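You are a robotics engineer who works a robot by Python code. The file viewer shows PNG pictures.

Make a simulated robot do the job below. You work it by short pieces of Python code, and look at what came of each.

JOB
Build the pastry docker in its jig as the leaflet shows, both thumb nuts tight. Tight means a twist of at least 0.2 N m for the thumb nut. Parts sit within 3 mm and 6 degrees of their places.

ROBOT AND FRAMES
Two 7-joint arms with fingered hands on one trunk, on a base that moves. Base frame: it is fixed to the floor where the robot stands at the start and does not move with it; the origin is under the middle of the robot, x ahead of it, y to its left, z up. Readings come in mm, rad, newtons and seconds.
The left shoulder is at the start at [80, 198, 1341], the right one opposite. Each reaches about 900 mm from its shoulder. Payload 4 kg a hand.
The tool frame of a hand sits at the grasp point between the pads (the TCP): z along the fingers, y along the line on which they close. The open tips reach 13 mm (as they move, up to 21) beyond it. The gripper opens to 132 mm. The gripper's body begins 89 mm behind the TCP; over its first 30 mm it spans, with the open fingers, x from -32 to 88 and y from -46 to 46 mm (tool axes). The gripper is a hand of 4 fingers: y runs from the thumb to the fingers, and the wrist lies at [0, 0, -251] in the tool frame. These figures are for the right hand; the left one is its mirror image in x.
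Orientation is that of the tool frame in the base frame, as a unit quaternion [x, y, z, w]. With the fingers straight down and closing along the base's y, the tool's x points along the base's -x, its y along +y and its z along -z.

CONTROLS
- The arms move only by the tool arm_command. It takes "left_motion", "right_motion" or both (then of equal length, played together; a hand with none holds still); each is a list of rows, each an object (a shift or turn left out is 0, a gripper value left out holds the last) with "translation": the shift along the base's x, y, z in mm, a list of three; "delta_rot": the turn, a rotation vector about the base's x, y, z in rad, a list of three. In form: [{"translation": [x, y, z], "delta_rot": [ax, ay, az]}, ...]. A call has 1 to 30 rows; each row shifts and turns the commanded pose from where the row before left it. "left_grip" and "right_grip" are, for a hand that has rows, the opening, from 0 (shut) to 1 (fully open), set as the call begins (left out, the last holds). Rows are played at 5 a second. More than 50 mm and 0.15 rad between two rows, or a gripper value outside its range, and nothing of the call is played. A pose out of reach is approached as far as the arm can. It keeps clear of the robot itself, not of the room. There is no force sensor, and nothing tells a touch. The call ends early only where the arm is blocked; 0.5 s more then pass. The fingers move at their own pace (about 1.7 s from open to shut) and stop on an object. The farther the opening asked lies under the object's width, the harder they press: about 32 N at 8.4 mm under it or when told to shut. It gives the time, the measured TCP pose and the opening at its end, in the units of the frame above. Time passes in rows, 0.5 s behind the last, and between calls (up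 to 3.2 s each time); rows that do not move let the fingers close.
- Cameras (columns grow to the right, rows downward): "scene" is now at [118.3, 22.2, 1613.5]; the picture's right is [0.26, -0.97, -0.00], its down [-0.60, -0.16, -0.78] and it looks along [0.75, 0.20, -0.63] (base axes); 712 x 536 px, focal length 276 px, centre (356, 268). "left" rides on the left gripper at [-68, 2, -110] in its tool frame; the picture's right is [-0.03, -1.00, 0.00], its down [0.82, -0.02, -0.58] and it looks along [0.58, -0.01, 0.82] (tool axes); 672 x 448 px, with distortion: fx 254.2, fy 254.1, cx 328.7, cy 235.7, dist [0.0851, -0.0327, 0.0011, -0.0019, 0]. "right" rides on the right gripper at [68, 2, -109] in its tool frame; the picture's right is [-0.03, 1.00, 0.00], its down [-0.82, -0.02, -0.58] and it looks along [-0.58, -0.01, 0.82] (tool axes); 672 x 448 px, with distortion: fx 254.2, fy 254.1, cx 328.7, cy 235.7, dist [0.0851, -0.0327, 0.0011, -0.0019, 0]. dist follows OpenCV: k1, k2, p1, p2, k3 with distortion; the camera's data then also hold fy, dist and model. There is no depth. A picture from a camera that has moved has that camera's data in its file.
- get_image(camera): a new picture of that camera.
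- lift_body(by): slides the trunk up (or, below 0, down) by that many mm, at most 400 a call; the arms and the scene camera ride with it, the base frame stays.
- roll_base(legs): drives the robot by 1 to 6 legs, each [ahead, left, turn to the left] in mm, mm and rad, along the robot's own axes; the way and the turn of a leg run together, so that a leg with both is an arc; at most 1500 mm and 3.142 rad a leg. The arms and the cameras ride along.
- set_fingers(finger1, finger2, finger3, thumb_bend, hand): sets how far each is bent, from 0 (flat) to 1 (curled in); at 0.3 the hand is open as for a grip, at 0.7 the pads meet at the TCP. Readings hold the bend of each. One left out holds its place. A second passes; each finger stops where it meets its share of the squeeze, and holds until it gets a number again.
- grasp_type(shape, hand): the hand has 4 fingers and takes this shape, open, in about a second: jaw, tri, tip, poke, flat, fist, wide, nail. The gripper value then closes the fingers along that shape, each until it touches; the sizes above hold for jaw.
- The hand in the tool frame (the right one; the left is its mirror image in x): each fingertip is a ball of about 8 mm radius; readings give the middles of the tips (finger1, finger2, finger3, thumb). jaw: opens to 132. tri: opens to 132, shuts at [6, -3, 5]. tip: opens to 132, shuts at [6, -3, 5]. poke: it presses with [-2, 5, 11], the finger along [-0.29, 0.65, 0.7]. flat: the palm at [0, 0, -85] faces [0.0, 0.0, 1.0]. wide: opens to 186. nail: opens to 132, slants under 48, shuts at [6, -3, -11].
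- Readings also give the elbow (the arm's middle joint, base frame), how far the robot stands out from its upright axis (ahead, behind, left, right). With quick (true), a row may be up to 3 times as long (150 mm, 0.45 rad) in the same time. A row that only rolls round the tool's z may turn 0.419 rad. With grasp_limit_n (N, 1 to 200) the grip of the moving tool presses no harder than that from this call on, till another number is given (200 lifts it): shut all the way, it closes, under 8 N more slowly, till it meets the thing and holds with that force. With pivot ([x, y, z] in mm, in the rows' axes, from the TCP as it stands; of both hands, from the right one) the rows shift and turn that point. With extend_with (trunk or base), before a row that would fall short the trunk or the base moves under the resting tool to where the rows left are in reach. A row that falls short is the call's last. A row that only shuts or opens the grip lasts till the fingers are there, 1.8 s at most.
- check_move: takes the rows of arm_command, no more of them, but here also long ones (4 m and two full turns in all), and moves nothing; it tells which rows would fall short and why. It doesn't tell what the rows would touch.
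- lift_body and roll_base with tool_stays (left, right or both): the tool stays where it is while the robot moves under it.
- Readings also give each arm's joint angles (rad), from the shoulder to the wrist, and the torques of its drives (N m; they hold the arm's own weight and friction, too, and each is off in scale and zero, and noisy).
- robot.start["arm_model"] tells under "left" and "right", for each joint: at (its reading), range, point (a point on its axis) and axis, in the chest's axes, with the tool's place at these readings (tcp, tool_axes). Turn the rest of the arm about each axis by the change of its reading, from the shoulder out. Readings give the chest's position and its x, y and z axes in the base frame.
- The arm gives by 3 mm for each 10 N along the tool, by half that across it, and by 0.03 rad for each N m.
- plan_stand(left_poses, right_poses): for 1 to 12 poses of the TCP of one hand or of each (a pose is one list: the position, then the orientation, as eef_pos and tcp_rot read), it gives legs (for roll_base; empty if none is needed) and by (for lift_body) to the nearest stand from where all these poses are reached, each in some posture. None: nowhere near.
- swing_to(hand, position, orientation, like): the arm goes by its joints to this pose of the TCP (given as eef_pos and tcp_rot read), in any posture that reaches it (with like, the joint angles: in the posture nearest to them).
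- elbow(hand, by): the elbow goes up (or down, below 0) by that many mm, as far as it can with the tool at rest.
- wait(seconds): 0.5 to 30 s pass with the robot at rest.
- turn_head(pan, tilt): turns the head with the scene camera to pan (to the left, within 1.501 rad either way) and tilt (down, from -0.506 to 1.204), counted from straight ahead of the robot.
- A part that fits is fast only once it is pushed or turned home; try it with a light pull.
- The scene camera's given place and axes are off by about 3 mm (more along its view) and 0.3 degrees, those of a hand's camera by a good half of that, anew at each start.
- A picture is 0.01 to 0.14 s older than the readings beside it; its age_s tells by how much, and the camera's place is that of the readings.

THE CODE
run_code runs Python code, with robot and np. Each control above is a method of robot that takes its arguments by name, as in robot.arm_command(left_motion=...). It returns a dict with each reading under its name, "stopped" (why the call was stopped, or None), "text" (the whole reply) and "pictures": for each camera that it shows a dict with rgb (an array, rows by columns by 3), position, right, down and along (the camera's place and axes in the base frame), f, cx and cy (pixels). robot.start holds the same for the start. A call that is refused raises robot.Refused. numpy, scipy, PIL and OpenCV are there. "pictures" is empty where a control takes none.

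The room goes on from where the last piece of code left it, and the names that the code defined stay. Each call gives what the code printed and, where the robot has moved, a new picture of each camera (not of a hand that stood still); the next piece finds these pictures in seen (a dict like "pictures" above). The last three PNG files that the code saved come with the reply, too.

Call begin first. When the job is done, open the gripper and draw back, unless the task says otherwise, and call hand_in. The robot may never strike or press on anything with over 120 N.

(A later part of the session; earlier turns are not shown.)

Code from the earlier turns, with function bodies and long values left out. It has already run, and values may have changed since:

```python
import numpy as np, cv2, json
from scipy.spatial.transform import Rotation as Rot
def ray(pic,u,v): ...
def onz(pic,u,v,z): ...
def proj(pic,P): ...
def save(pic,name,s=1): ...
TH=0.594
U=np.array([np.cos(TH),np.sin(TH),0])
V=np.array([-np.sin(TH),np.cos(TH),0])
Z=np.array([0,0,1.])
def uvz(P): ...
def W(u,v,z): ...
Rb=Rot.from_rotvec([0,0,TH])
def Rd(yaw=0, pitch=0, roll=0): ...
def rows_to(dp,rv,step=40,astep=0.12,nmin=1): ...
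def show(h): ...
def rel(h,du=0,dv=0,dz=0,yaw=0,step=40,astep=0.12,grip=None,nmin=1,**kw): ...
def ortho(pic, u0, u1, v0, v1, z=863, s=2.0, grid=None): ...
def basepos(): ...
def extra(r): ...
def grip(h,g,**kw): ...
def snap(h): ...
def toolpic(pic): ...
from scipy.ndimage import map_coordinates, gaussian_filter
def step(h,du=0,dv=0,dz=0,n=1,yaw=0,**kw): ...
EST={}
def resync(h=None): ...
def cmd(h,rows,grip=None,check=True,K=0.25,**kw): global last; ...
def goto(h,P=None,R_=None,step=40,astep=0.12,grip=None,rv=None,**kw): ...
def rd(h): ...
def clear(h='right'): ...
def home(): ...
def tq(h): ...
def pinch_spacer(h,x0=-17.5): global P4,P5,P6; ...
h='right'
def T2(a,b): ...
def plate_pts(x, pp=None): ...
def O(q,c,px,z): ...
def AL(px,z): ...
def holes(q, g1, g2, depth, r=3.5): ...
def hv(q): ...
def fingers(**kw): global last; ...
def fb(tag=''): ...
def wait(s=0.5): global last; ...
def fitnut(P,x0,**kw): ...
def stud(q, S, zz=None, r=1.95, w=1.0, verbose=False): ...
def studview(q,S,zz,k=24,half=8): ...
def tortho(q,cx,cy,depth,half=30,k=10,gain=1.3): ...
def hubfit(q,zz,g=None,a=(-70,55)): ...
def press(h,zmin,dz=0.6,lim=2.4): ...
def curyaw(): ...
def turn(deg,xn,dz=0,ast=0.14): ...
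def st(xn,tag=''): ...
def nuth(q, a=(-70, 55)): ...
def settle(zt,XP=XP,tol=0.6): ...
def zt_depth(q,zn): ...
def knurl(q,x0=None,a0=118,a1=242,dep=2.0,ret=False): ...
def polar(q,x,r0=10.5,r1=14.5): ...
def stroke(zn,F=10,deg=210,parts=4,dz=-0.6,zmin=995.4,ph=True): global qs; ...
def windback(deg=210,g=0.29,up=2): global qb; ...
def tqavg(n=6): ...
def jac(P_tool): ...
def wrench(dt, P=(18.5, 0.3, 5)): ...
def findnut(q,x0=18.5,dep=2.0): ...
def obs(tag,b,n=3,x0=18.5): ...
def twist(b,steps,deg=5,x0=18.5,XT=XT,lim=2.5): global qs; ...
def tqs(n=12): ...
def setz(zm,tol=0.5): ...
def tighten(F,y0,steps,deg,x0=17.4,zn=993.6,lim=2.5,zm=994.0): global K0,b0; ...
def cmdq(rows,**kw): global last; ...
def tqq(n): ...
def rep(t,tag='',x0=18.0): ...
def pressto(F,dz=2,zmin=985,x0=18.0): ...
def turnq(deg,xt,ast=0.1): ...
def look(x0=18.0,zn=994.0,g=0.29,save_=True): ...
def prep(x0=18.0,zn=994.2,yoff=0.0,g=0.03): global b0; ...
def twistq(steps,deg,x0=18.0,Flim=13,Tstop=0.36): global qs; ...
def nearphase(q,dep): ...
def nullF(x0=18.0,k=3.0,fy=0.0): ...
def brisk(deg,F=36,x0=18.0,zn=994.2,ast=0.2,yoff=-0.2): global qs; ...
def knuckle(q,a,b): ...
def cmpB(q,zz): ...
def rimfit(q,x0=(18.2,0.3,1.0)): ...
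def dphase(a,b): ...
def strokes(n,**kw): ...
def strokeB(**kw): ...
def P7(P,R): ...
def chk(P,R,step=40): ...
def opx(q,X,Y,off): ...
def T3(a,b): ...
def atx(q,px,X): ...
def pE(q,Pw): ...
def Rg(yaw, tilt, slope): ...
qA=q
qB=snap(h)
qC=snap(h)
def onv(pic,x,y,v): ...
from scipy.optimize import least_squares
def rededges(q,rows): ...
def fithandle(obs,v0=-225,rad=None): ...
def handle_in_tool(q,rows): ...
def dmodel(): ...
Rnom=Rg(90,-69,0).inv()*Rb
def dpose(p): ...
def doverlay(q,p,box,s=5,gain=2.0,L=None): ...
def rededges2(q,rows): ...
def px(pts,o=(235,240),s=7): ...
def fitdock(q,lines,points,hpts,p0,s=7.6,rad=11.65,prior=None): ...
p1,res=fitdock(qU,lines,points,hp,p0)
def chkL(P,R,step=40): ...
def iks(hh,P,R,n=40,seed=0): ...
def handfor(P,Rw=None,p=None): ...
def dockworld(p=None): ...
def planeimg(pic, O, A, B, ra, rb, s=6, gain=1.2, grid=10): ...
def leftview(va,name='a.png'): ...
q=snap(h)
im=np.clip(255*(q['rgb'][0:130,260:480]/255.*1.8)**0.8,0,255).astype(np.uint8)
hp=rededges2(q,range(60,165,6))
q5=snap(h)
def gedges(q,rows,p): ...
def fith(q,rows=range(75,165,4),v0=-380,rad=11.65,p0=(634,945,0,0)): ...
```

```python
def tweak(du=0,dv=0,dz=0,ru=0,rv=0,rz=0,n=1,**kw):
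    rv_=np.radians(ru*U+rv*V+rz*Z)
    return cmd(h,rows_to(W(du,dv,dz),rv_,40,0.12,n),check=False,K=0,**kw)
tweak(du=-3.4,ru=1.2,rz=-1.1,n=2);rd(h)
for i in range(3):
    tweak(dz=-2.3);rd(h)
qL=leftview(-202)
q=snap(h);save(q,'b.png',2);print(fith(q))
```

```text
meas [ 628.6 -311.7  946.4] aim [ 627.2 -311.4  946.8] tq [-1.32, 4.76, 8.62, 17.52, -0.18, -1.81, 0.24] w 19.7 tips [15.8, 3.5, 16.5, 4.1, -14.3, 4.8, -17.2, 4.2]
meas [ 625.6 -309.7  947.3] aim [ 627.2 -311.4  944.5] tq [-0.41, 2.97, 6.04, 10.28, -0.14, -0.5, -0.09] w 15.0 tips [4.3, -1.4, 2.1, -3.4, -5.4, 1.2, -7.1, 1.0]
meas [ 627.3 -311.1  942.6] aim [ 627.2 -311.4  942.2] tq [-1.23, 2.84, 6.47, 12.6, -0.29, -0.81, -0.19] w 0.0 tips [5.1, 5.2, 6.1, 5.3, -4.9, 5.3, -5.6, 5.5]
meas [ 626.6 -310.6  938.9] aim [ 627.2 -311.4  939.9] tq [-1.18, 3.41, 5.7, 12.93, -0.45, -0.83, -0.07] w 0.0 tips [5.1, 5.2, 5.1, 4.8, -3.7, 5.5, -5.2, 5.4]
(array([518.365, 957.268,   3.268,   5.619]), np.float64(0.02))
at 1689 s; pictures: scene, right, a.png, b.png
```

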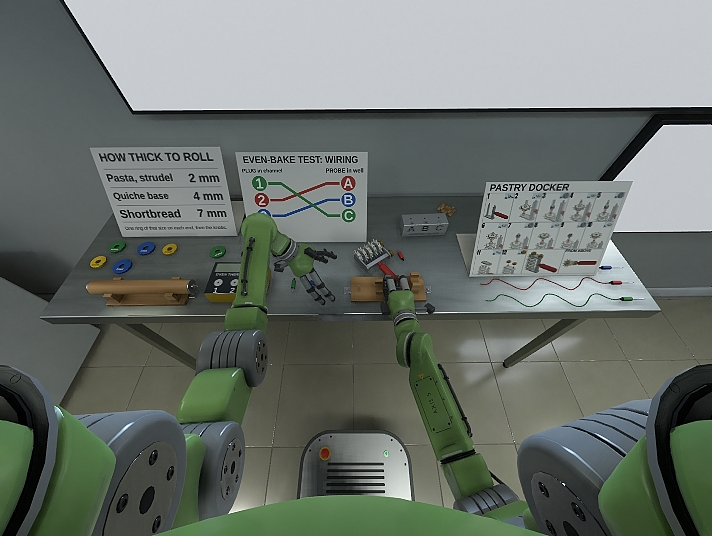

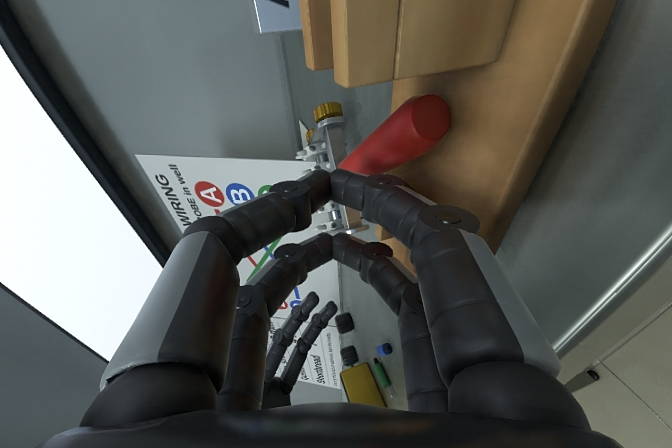

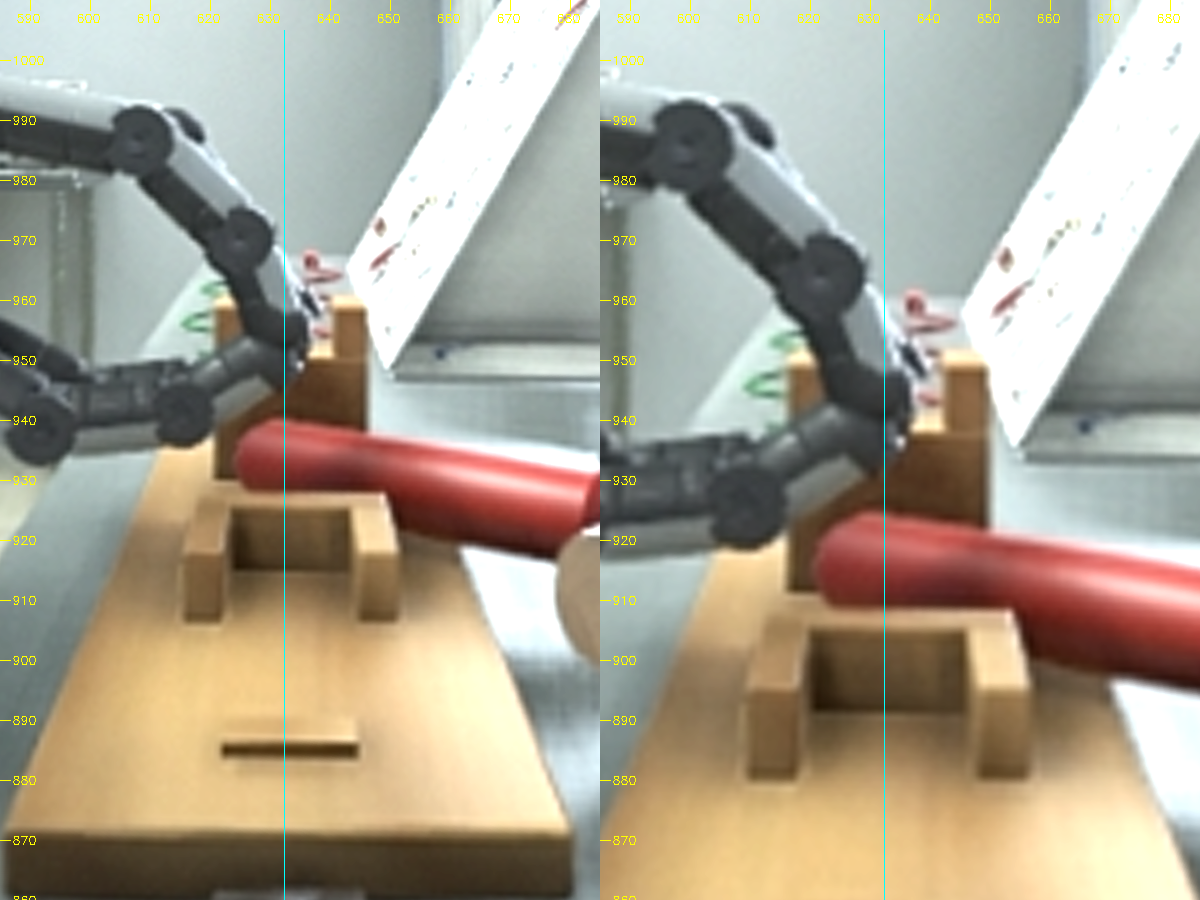

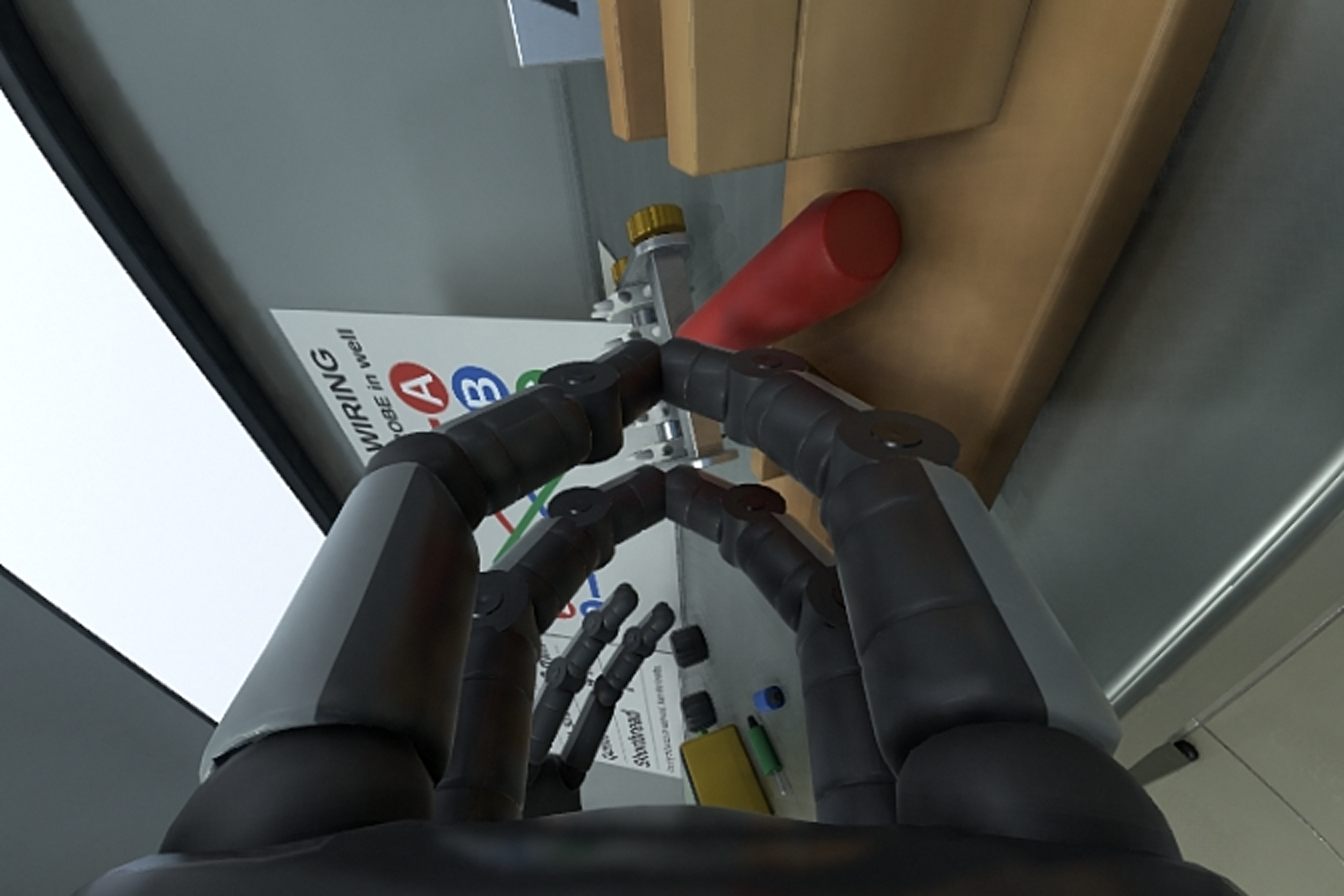

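```python
resync(h)
rel(h,dz=70,step=15,grip=0.8);show(h)
print(chk((660,-320,1000),Rd(90)))
goto(h,(660,-320,1000),Rd(90),astep=0.08);show(h);clear()
q=snap(h);save(q,'b.png',2)
```

```text
right uvz [ 629.3 -309.9 1008.5] yaw 94.2 zax [ 0.948  0.093 -0.305] grip 104.5 q [-0.26, -0.49, 0.384, 1.85, 2.693, 0.585, 0.239] chest [  74. -197. 1388.]
every row is in reach
right fingertips at the last pose, as now bent (base frame): [[686.0, 55.0, 996.0], [666.0, 85.0, 996.0], [767.0, 152.0, 996.0], [788.0, 123.0, 995.0]]
right uvz [ 658.5 -319.6 1001.4] yaw 89.9 zax [-0.007 -0.004 -1.   ] grip 104.6 q [-0.157, 0.271, 0.853, 0.787, 2.175, 2.473, -0.815] chest [  78. -196. 1387.]
pitch 19.4 leaflet gap 260 panel gap 351 wrist [ 659. -319. 1253.] elbow [ 363. -363. 1185.]
at 1694 s; pictures: scene, right, b.png
```

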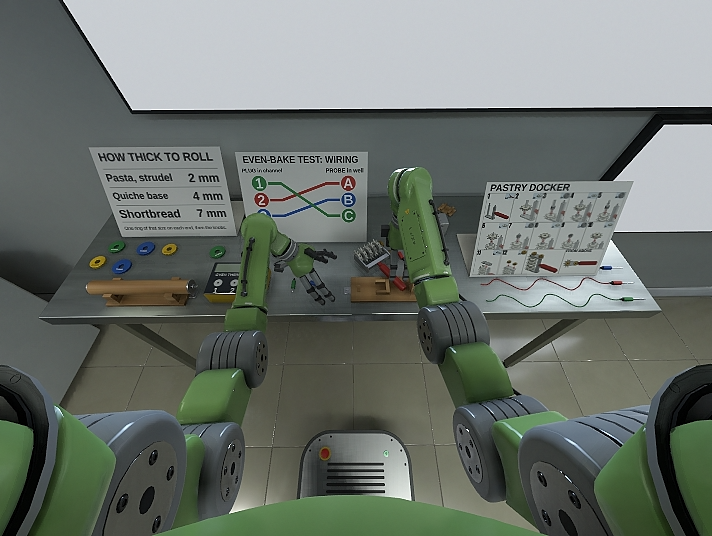

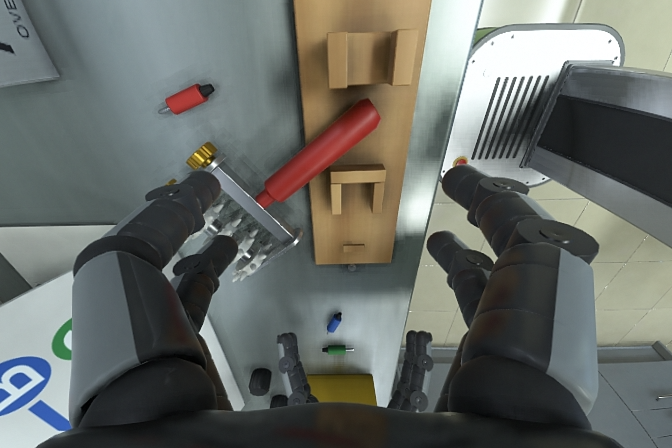

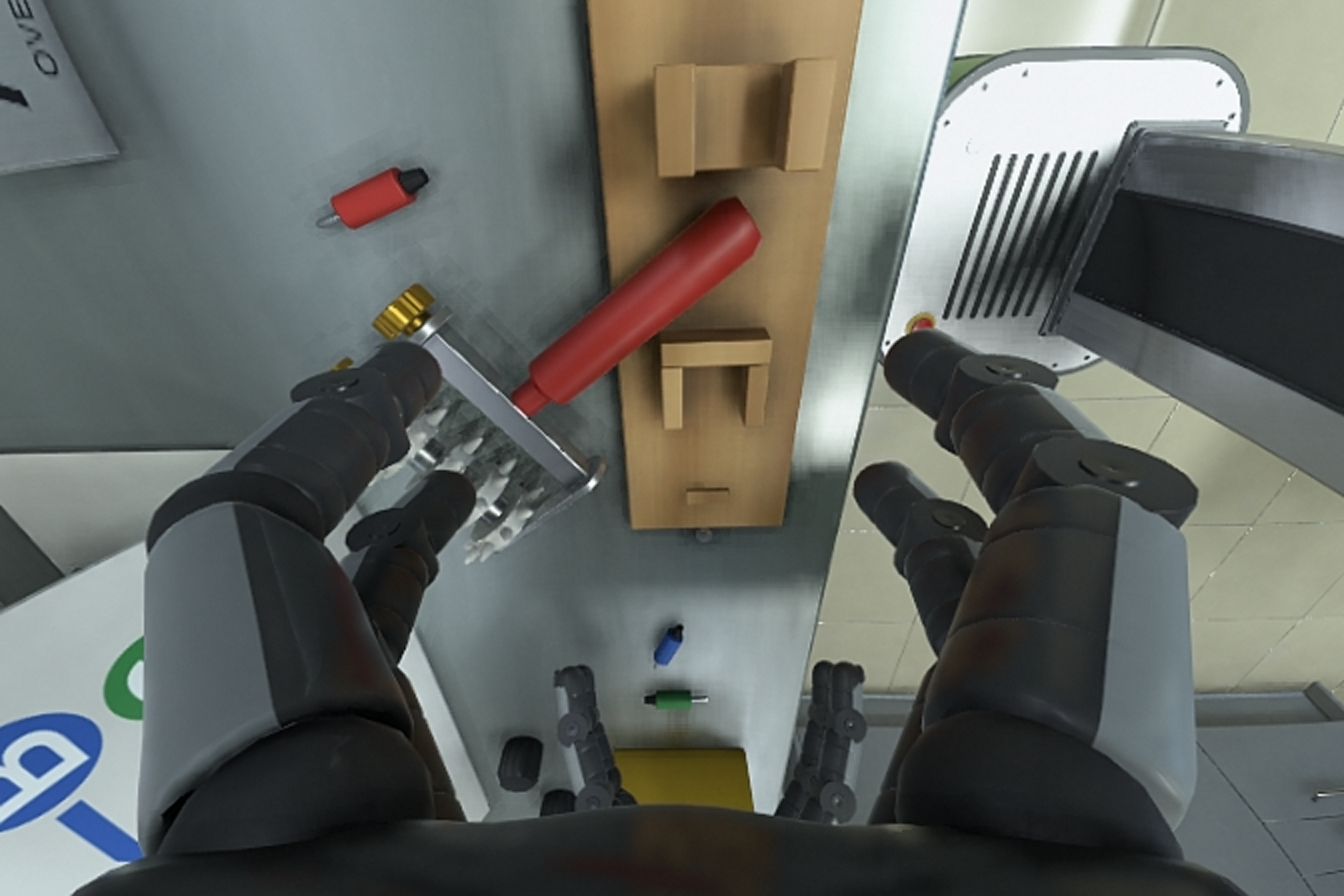

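```python
qa=q
print(chk((705,-300,965),Rd(45)))
goto(h,(690,-305,975),Rd(48),astep=0.1,step=15);show(h)
qb=snap(h);save(qb,'b.png',2)
save(ortho(qb,600,860,-420,-160,z=895,s=4,grid=20),'a.png')
```

```text
every row is in reach
right fingertips at the last pose, as now bent (base frame): [[689.0, 140.0, 961.0], [696.0, 175.0, 961.0], [816.0, 152.0, 961.0], [809.0, 116.0, 960.0]]
right uvz [ 689.  -304.8  975.7] yaw 47.7 zax [-0.004 -0.    -1.   ] grip 104.6 q [-0.176, 0.49, 0.513, 0.845, 2.267, 2.347, 0.03] chest [  78. -195. 1389.]
at 1696 s; pictures: scene, right, b.png, a.png
```

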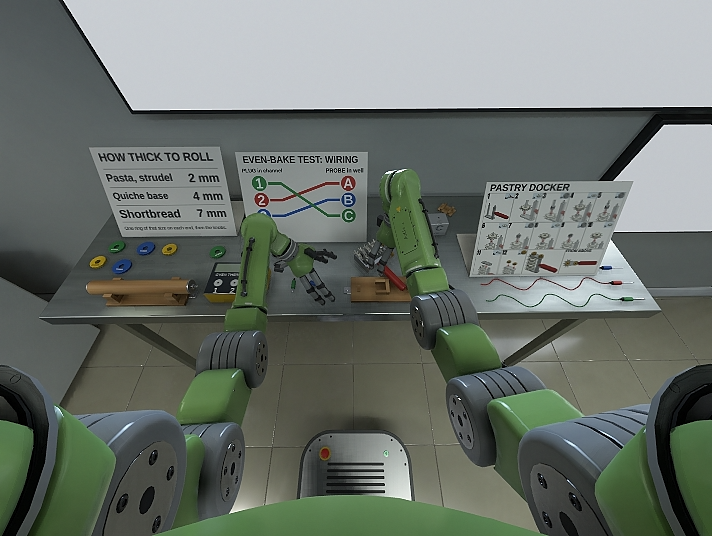

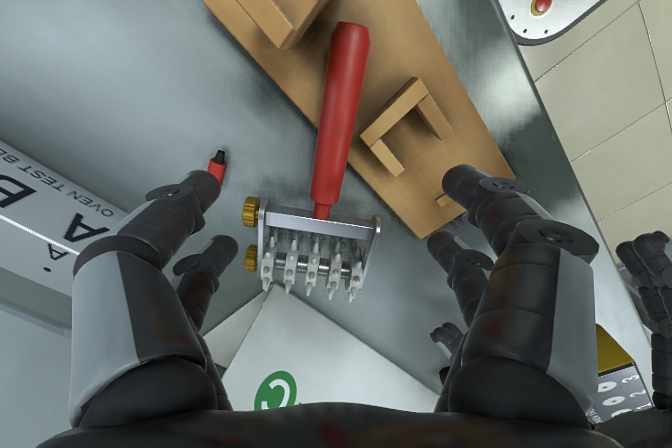

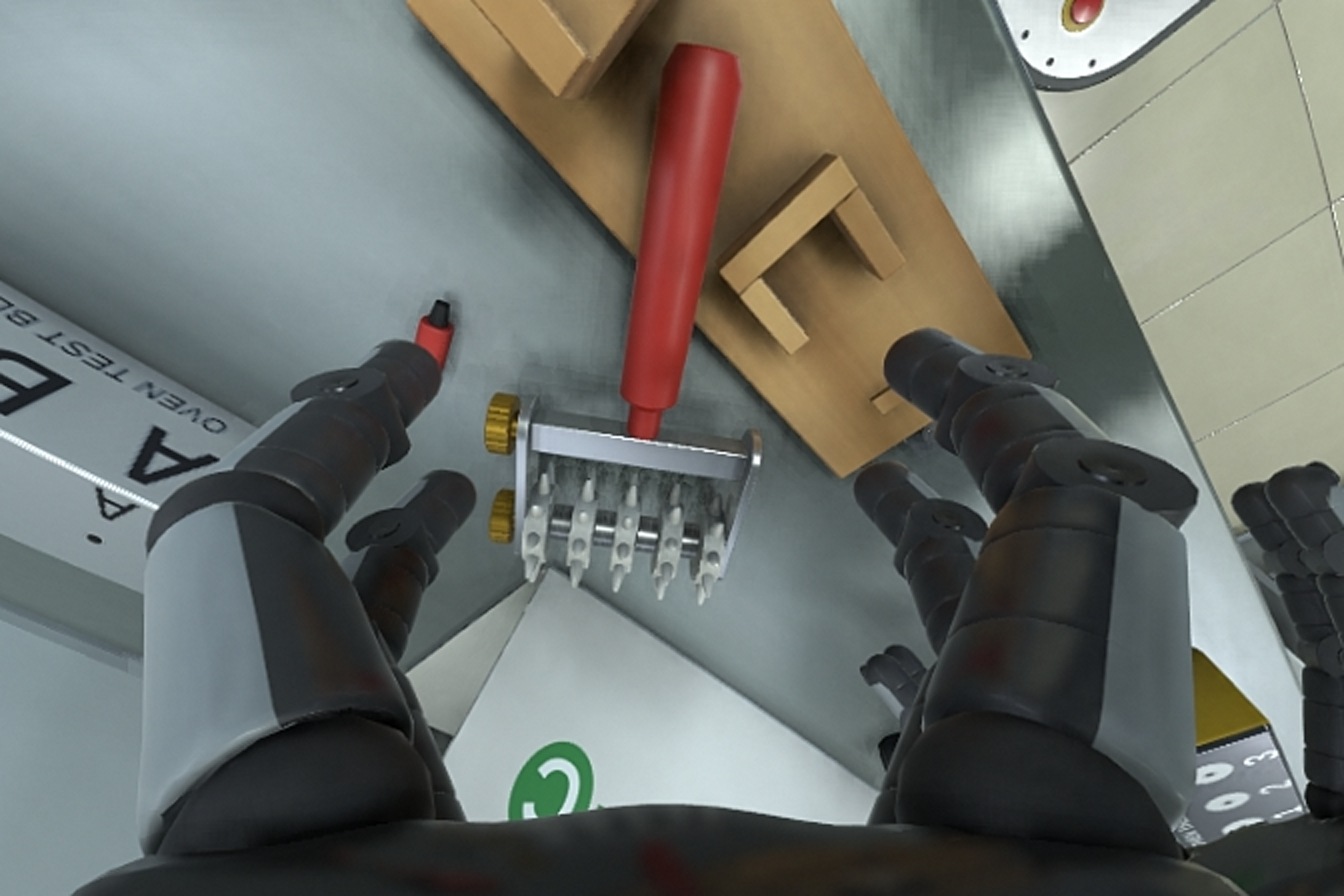

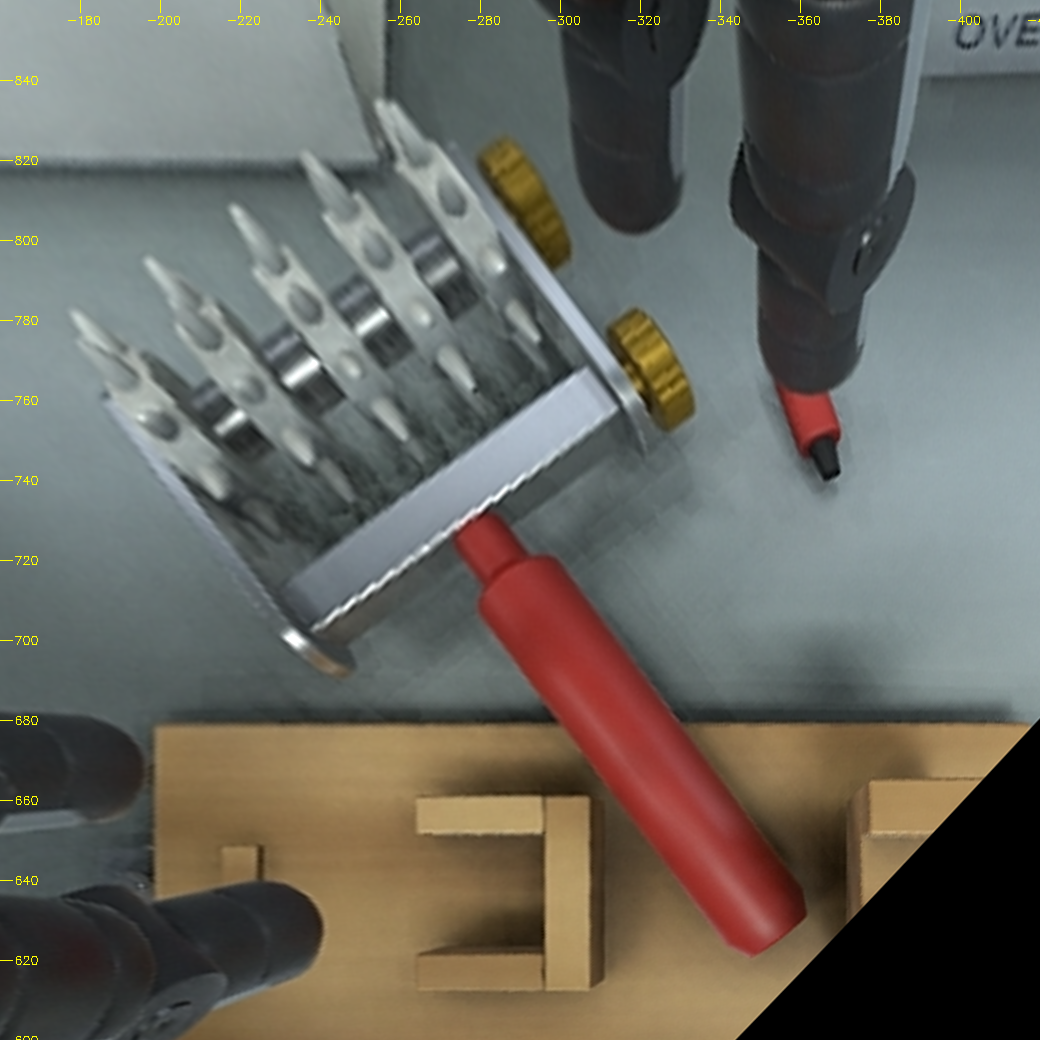

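```python
def redmask(q):
    im=q['rgb'].astype(np.float32);return (im[...,0]+4)/(im.sum(-1)+12)
def axisfit(pics,P0,P1,rad=11.6,n=16):
    # centre line of the handle from both outlines in several pictures
    obs=[]
    for q in pics:
        im=cv2.GaussianBlur(q['rgb'].astype(np.float32),(0,0),0.6);rm=redmask(q)
        for s_ in np.linspace(0,1,n):
            P=np.array(P0)*(1-s_)+np.array(P1)*s_;e=np.array(P1,float)-P0;e/=np.linalg.norm(e)
            c=proj(q,W(*P));d=proj(q,W(*(P+e)))-c;d/=np.linalg.norm(d);nn=np.array([-d[1],d[0]])
            ts=np.arange(-45,45,0.25);xy=c+ts[:,None]*nn
            r_=map_coordinates(rm,[xy[:,1],xy[:,0]],order=1);col=np.stack([map_coordinates(im[...,k],[xy[:,1],xy[:,0]],order=1) for k in range(3)],1)
            i0=len(ts)//2
            if r_[i0]<0.55: continue
            a=i0
            while a>10 and r_[a]>0.55: a-=1
            b=i0
            while b<len(ts)-11 and r_[b]>0.55: b+=1
            g=np.r_[0,0,np.linalg.norm(col[4:]-col[:-4],axis=1),0,0]
            for e_ in (a,b):
                k=e_-6+np.argmax(g[e_-6:e_+7]);o,dd=ray(q,*xy[k]);obs.append((uvz(o),uvz(dd)))
    O=np.array([o for o,d in obs]);D=np.array([d for o,d in obs]);P0=np.array(P0,float);P1=np.array(P1,float)
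    e=(P1-P0)/np.linalg.norm(P1-P0);a1=np.cross(e,[0,0,1]);a1/=np.linalg.norm(a1);a2=np.cross(a1,e)
    def ends(p): return P0+p[0]*a1+p[1]*a2,P1+p[2]*a1+p[3]*a2
    def f(p):
        A,B=ends(p);n_=np.cross(D,B-A);n_/=np.linalg.norm(n_,axis=1)[:,None];return np.abs(((O-A)*n_).sum(1))-p[4]
    r=least_squares(f,[0,0,0,0,rad],loss='soft_l1',f_scale=0.2);return ends(r.x),r.x[4],np.std(r.fun),len(obs)
print(axisfit([qa,qb],(709,-291.5,897),(636,-344,894.5)))
for P,R_ in [((570,-150,1075),Rd(90,0,-15)),((570,-150,1075),Rd(90,0,-25)),((570,-220,1075),Rd(90,0,-25)),((570,-220,1090),Rd(90,0,-35))]:
    so=iks('left',P,R_,n=12);print(P,[(round(m,2),q_.round(2).tolist()) for m,q_,pts in so[:2]])
```

```text
((array([ 711.069, -295.873,  928.432]), array([ 641.022, -350.562,  885.65 ])), np.float64(7.405756041763877), np.float64(3.057580814643174), 44)
(570, -150, 1075) [(np.float64(0.2), [-0.19, -0.19, 1.43, 0.83, 2.31, 2.66, -0.78]), (np.float64(0.01), [-0.2, -0.26, 1.65, 0.58, 1.22, -2.45, -1.89])]
(570, -150, 1075) [(np.float64(0.13), [-0.1, -0.15, 1.22, 1.06, 1.66, -2.73, -1.62]), (np.float64(0.06), [-0.1, -0.3, 1.6, 0.67, 1.37, -2.41, -1.96])]
(570, -220, 1075) [(np.float64(0.1), [-0.26, -0.23, 1.55, 0.63, 2.75, 2.28, -0.42]), (np.float64(0.09), [-0.26, 0.05, 0.88, 1.28, 2.4, 2.77, -0.69])]
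(570, -220, 1090) [(np.float64(0.14), [-0.17, 0.1, 0.7, 1.46, 2.65, 2.73, -0.61]), (np.float64(0.02), [-0.17, -0.3, 1.64, 0.58, 1.38, -2.18, -2.03])]
at 1696 s; pictures: none, as the robot has not moved
```

```python
def redmask(q):
    im=q['rgb'].astype(np.float32);return 1-(im[...,1]+3)/(im[...,0]+3)+0.12
(A_,B_),r_,sd,n_=axisfit([qa,qb],(709,-291.5,897),(636,-344,894.5));print(A_,B_,r_,sd,n_)
e=(B_-A_)/np.linalg.norm(B_-A_);print('e',e,'yaw',np.degrees(np.arctan2(-e[1],-e[0])))
cv=ortho(qb,600,800,-380,-200,z=897,s=6,grid=20)
for P in (A_,B_): cv2.circle(cv,(int((-200-P[1])*6),int((800-P[0])*6)),4,(0,255,255),1)
save(cv,'a.png')
```

```text
[ 709.682 -292.877  905.993] [ 637.891 -347.254  907.613] 11.098303222880835 1.607375976199228 64
e [-0.797 -0.604  0.018] yaw 37.14153121904035
at 1696 s; pictures: a.png
```

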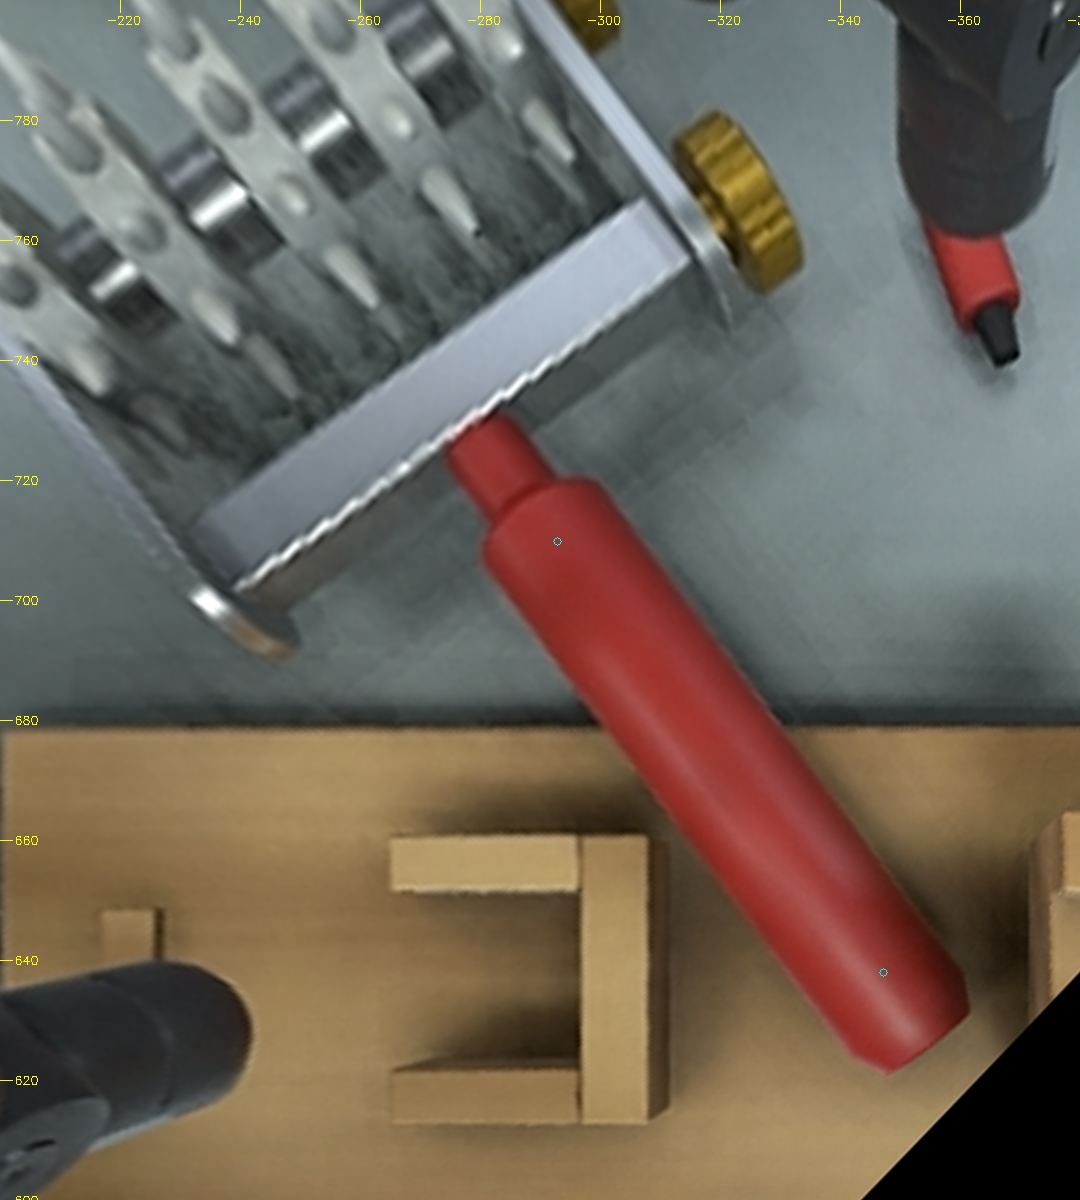

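```python
last=robot.roll_base(legs=[[65,0,0]],tool_stays='both');print(last['stopped'],extra(last))
last=robot.wait(seconds=0.5);resync();b=basepos();print(b[0],b[1],np.degrees(b[2]-TH));show(h);show('left')
def dockR(yaw,slope,roll):
    # docker axes (c,a,b): yaw of the handle's end as in Rd; slope: handle's end down; roll 0 = upright, 90 = lying with nuts to +c
    return Rb*Rot.from_euler('z',yaw-90,degrees=True)*Rot.from_euler('x',slope,degrees=True)*Rot.from_euler('y',roll,degrees=True)
# hand in the docker's axes
def gripframe(tilt=28,bias=6.3,a=-48,zc=3.3):
    t=np.radians(tilt);x=np.array([0,-1.,0]);z=np.array([np.cos(t),0,-np.sin(t)]);y=np.cross(z,x)
    s_=np.radians(bias);x2=x*np.cos(s_)-z*np.sin(s_);z2=z*np.cos(s_)+x*np.sin(s_)
    return np.array([0,a,0])-zc*z2,Rot.from_matrix(np.c_[x2,y,z2])
Gt,GR=gripframe()
def hand(Ppost,Rdk): return uvz(W(*Ppost)+Rdk.apply(Gt)),Rdk*GR
Rl=dockR(36.5,1.6,90);print((Rb.inv()*Rl).as_matrix().round(2))
Pg,Rt=hand((733.1,-275.5,897.5),Rl);M=(Rb.inv()*Rt).as_matrix();print(Pg,M.round(3));zt=M[:,2];yt=M[:,1];xt=M[:,0]
def chkpath(wps):
    p0,r0=EST[h];rows=[]
    for P,R_ in wps:
        rows+=rows_to(W(*P)-p0,(R_*r0.inv()).as_rotvec(),150,0.3);p0,r0=W(*P),R_
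    return len(rows),robot.check_move(right_motion=rows)['text']
wps=[(Pg-50*zt,Rt),(Pg,Rt),hand((733,-275,960),Rl),hand((740,-262,962),dockR(90,0,45)),hand((735,-255,965),dockR(90,0,0)),hand((635,-252,965),dockR(90,0,0)),hand((635,-283,932),dockR(90,0,0))]
print(chkpath(wps))
```

```text
None {}
141.01002057884358 -198.4057310068288 -0.8021409131831533
right uvz [ 691.1 -304.9  976.1] yaw 47.8 zax [-0.002 -0.002 -1.   ] grip 104.6 q [-0.201, 0.166, 0.756, 1.026, 2.121, 2.545, -0.094] chest [ 142. -197. 1388.]
left uvz [ 638.8 -118.8  940.5] yaw 89.9 zax [-0.001 -0.577 -0.817] grip 131.8 q [0.073, -0.218, 1.016, 0.935, 1.375, -2.159, -2.349] chest [ 142. -197. 1388.]
[[ 0.02  0.8   0.59]
 [ 0.02  0.59 -0.8 ]
 [-1.    0.03  0.  ]]
[ 695.672 -305.111  899.065] [[-0.77  -0.536 -0.346]
 [-0.634  0.702  0.324]
 [ 0.069  0.469 -0.88 ]]
(13, 'every row is in reach\nright fingertips at the last pose, as now bent (base frame): [[698.0, 49.0, 878.0], [680.0, 81.0, 876.0], [728.0, 113.0, 984.0], [746.0, 82.0, 985.0]]')
at 1699 s; pictures: scene
```

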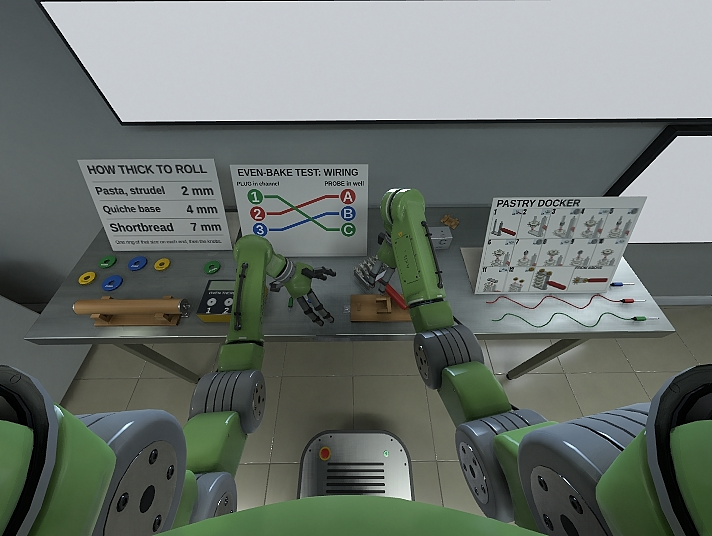

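```python
goto(h,Pg-70*zt,Rt,astep=0.08,step=15,grip=0.2)
last=robot.wait(seconds=0.6)
grip(h,0.245)
goto(h,Pg-25*zt,Rt,step=10)
last=robot.wait(seconds=0.5)
show(h);rd(h);clear()
q=snap(h)
def pworld(Ppost,Rdk,q):
    # pose vector for doverlay from a world pose
    t=q['rot'].inv().apply(W(*Ppost)-q['tcp']);Rr=q['rot'].inv()*Rdk
    return np.r_[t,np.degrees((Rr*Rnom.inv()).as_rotvec())]
def dmodel():
    L=[];sc,sa=6.5,7.0
    for c_ in (-sc,sc):
        for a_ in (-sa,sa): L.append(np.array([[c_,a_,-45],[c_,a_,45]]))
    th=np.radians(np.linspace(180,360,19))
    for b in (-50,-45.3,45.3,50):
        L.append(np.vstack([[[-14.1,64,b]],np.c_[14.1*np.cos(th),14.1*np.sin(th),b+0*th],[[14.1,64,b],[-14.1,64,b]]]))
    t=np.radians(np.linspace(0,360,37))
    for a0,dz in ((50,0),(0,1.5)):
        for b in (53,61.7): L.append(np.c_[12.5*np.cos(t),a0+12.5*np.sin(t),b+dz+0*t])
    for a,r in ((-7,6.7),(-22,11.5),(-60,11.5),(-100,11.5),(-127,11.5),(-135,9.5)):
        L.append(np.c_[r*np.cos(t),a+0*t,r*np.sin(t)])
    L.append(np.array([[0,50,-50],[0,50,60]]))
    return L
pw=pworld((733.1,-275.5,897.5),Rl,q);print(pw.round(1))
im,raw=doverlay(q,pw,(225,435,0,380),s=3,gain=1.3);save(np.hstack([im,raw]),'b.png')
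```

```text
right uvz [ 705.  -313.6  921. ] yaw 39.3 zax [-0.348  0.33  -0.877] grip 32.2 q [-0.01, 0.74, 0.187, 0.602, 2.578, 2.41, 0.031] chest [ 144. -197. 1388.]
meas [ 705.  -313.6  921. ] aim [ 704.4 -313.3  921. ] tq [-1.2, 15.28, 9.58, 10.93, 0.27, 0.38, -0.09] w 32.2 tips [23.7, 5.3, 23.8, 4.8, -24.3, 5.6, -23.6, 5.2]
pitch -2.4 leaflet gap 132 panel gap 230 wrist [ 791. -396. 1142.] elbow [ 488. -396. 1191.]
[-47.4   0.5  23.4   7.4  -6.2   0.3]
at 1704 s; pictures: scene, right, b.png
```

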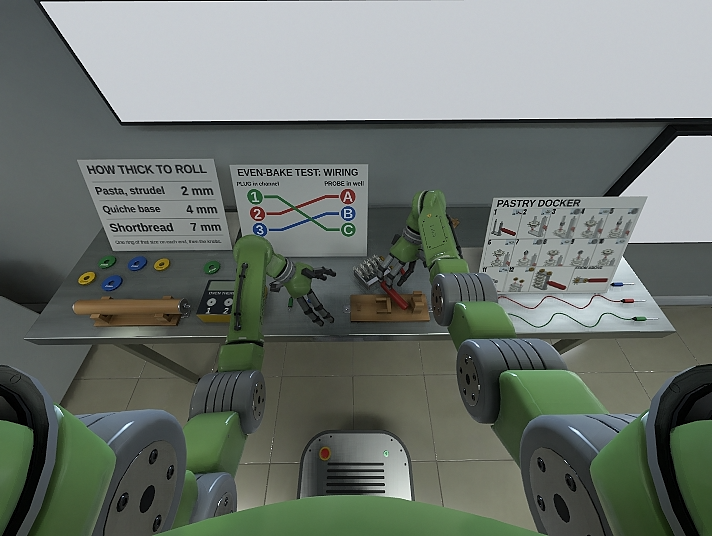

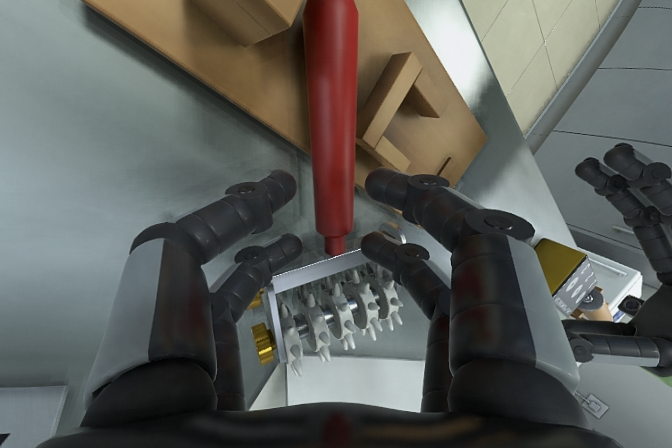

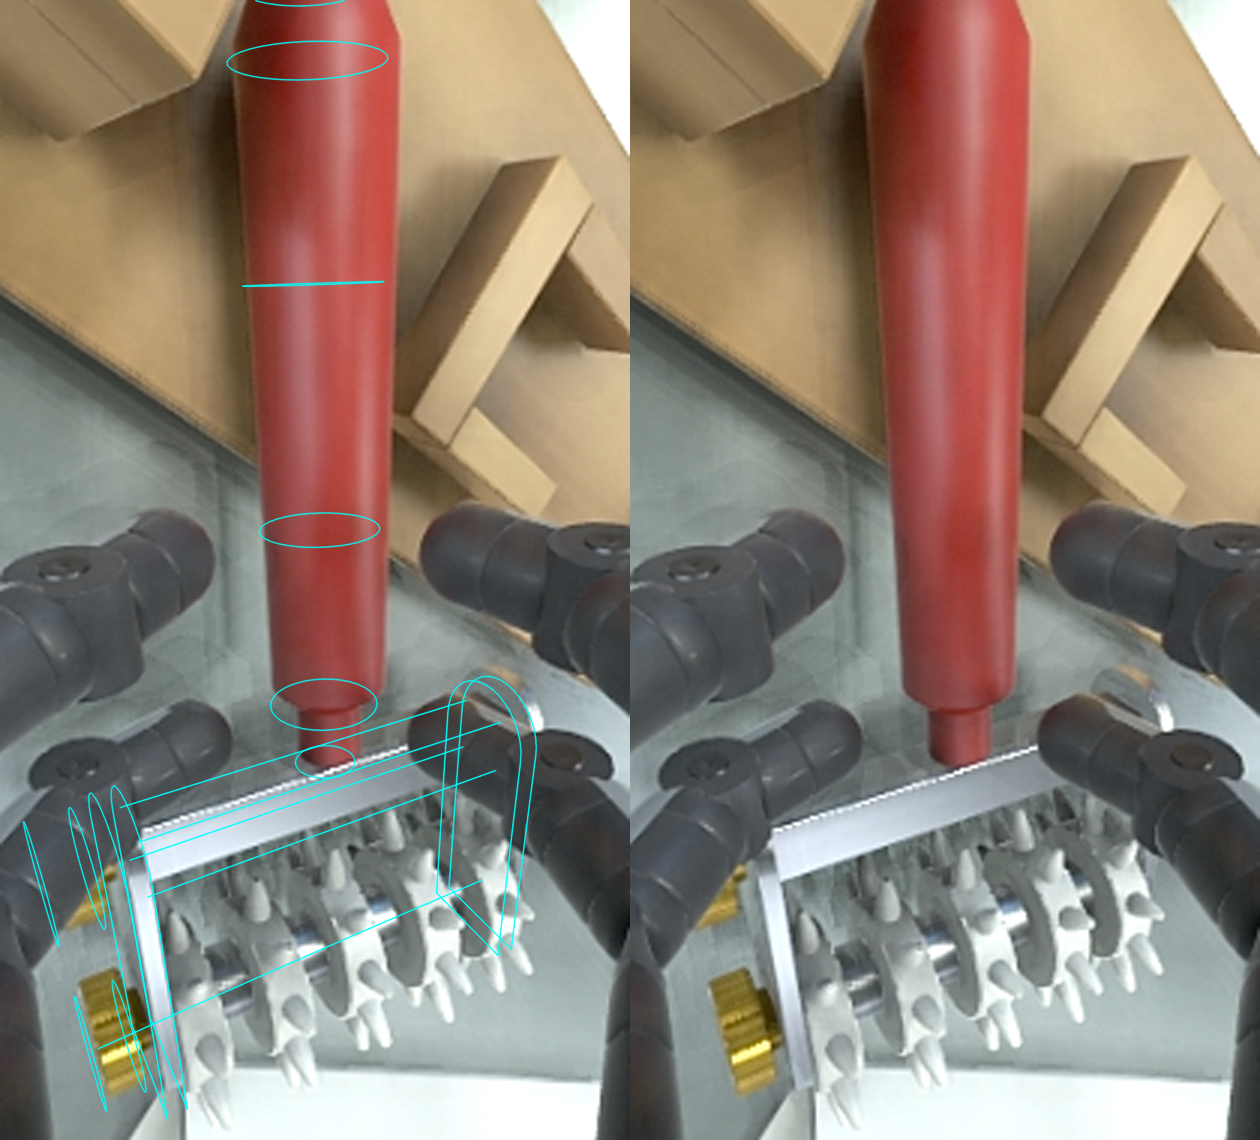

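```python
Pg2=Pg+1.5*yt+2.5*xt
for d in [16,9,4,0]:
    goto(h,Pg2-d*zt,Rt,step=5);rd(h)
q=snap(h)
Pp=np.array([733.1,-275.5,897.5])+1.5*yt+2.5*xt
pw=pworld(Pp,Rl,q);print(pw.round(1))
im,raw=doverlay(q,pw,(225,435,0,400),s=3,gain=1.3);save(np.hstack([im,raw]),'b.png')
```

```text
meas [ 698.4 -309.9  914.1] aim [ 698.4 -310.6  914. ] tq [-1.78, 14.99, 9.23, 10.37, 0.36, 0.27, -0.07] w 32.2 tips [23.7, 5.3, 23.8, 4.8, -24.3, 5.6, -23.6, 5.2]
meas [ 695.8 -309.7  907.5] aim [ 696.  -308.8  907.8] tq [-1.56, 14.35, 9.94, 9.98, 0.27, 0.38, -0.04] w 32.2 tips [23.7, 5.3, 23.8, 4.8, -24.3, 5.6, -23.6, 5.2]
meas [ 695.7 -306.2  902.2] aim [ 694.7 -306.8  903.1] tq [-2.21, 13.54, 9.39, 10.91, 0.27, 0.22, -0.09] w 32.2 tips [23.7, 5.3, 23.8, 4.8, -24.3, 5.6, -23.6, 5.2]
meas [ 693.9 -305.4  900.4] aim [ 693.2 -305.6  900.1] tq [-1.17, 14.11, 8.98, 10.85, 0.19, 0.45, -0.01] w 32.2 tips [23.7, 5.3, 23.8, 4.8, -24.3, 5.6, -23.6, 5.2]
[-46.8   0.2  -1.2   6.8  -6.2   0.3]
at 1707 s; pictures: scene, right, b.png
```

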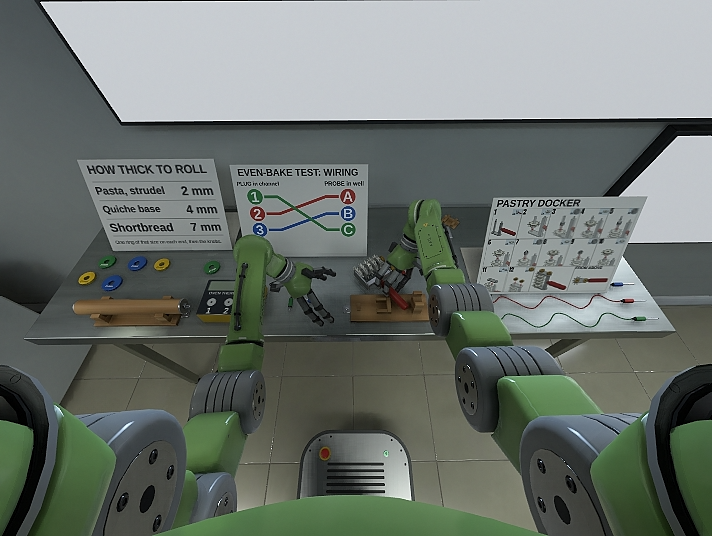

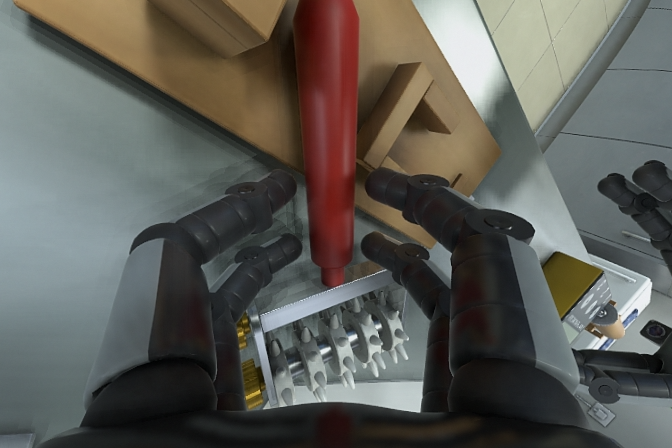

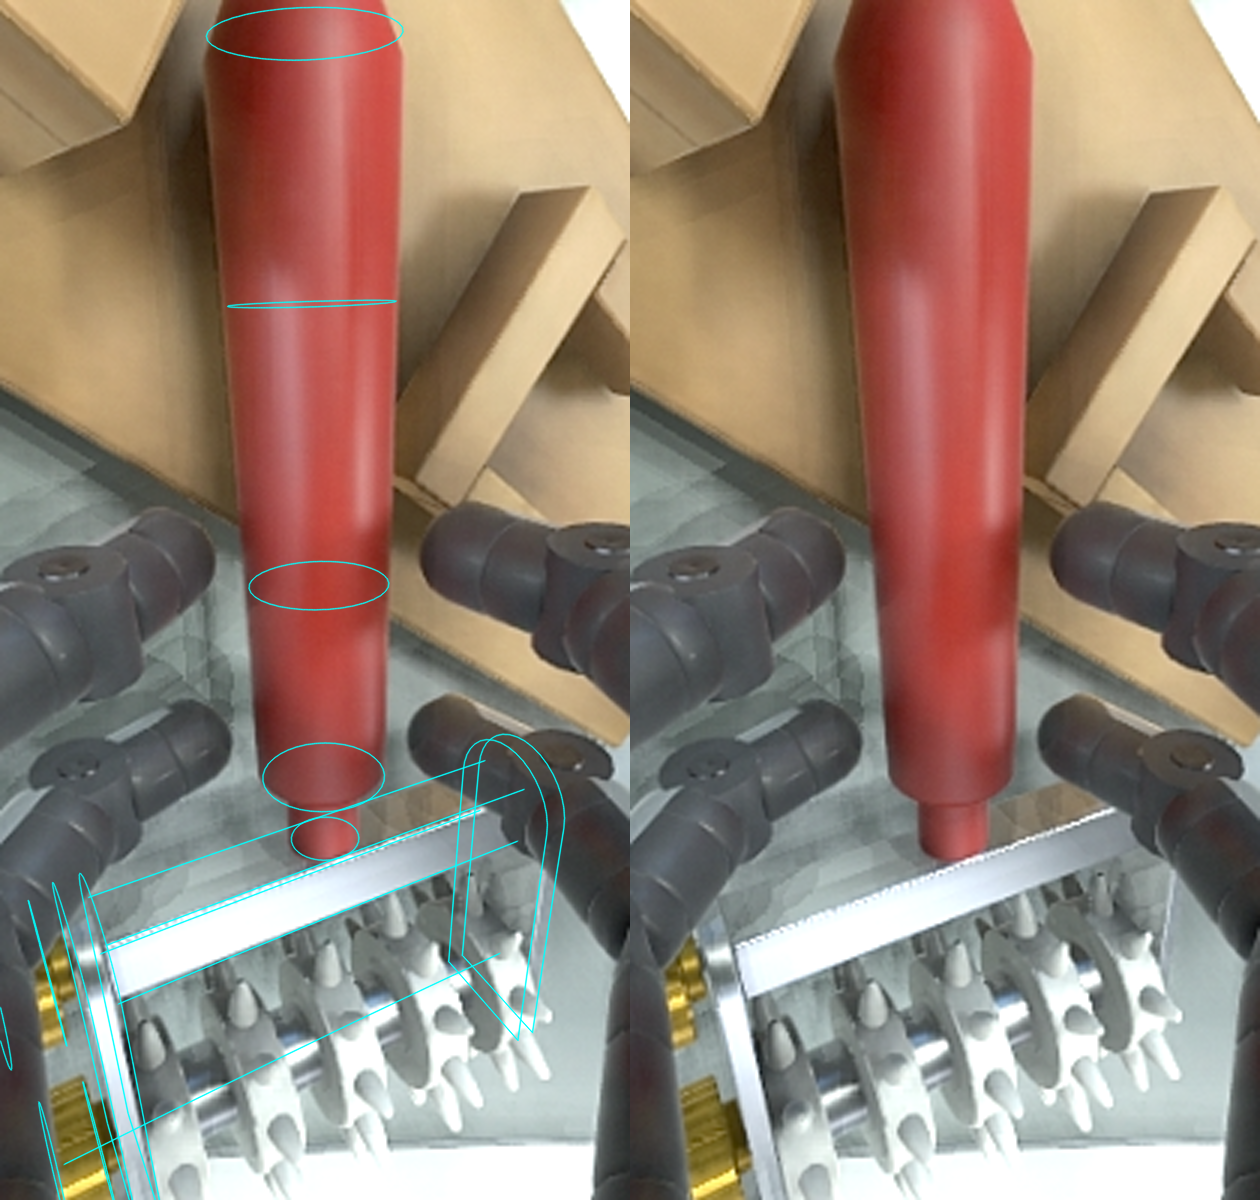

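```python
qN=q
def strip(pic,P0,e,z0,z1,L0=-150,L1=20,s=7):
    # plane through the handle axis (sloping), a to the right
    e=np.array([e[0],e[1],0.]);e/=np.linalg.norm(e);n=np.array([e[1],-e[0],0]);A=e+np.array([0,0,z1])
    return planeimg(pic,(P0[0],P0[1],z0),A/np.linalg.norm(A),n,(L0,L1),(-20,20),s=s,gain=1.4)
s1=strip(qb,(733.1,-275.5),(0.803,0.595),897.5,0.028)
s2=strip(qB,(761.1,-168.5),(0,1),894.5,0.09)
s3=strip(qa,(733.1,-275.5),(0.803,0.595),897.5,0.028)
s4=strip(qN,(Pp[0],Pp[1]),(0.803,0.595),Pp[2],0.028)
save(np.vstack([s1,s2,s3,s4]),'a.png')
for pic in (qb,qB,qa,qN): print(uvz(pic['position']).round(1))
```

```text
[ 644.3 -356.  1085.3]
[ 761.2 -282.2 1044.8]
[ 658.5 -389.1 1110.7]
[ 677.1 -382.5 1002.2]
at 1707 s; pictures: a.png
```

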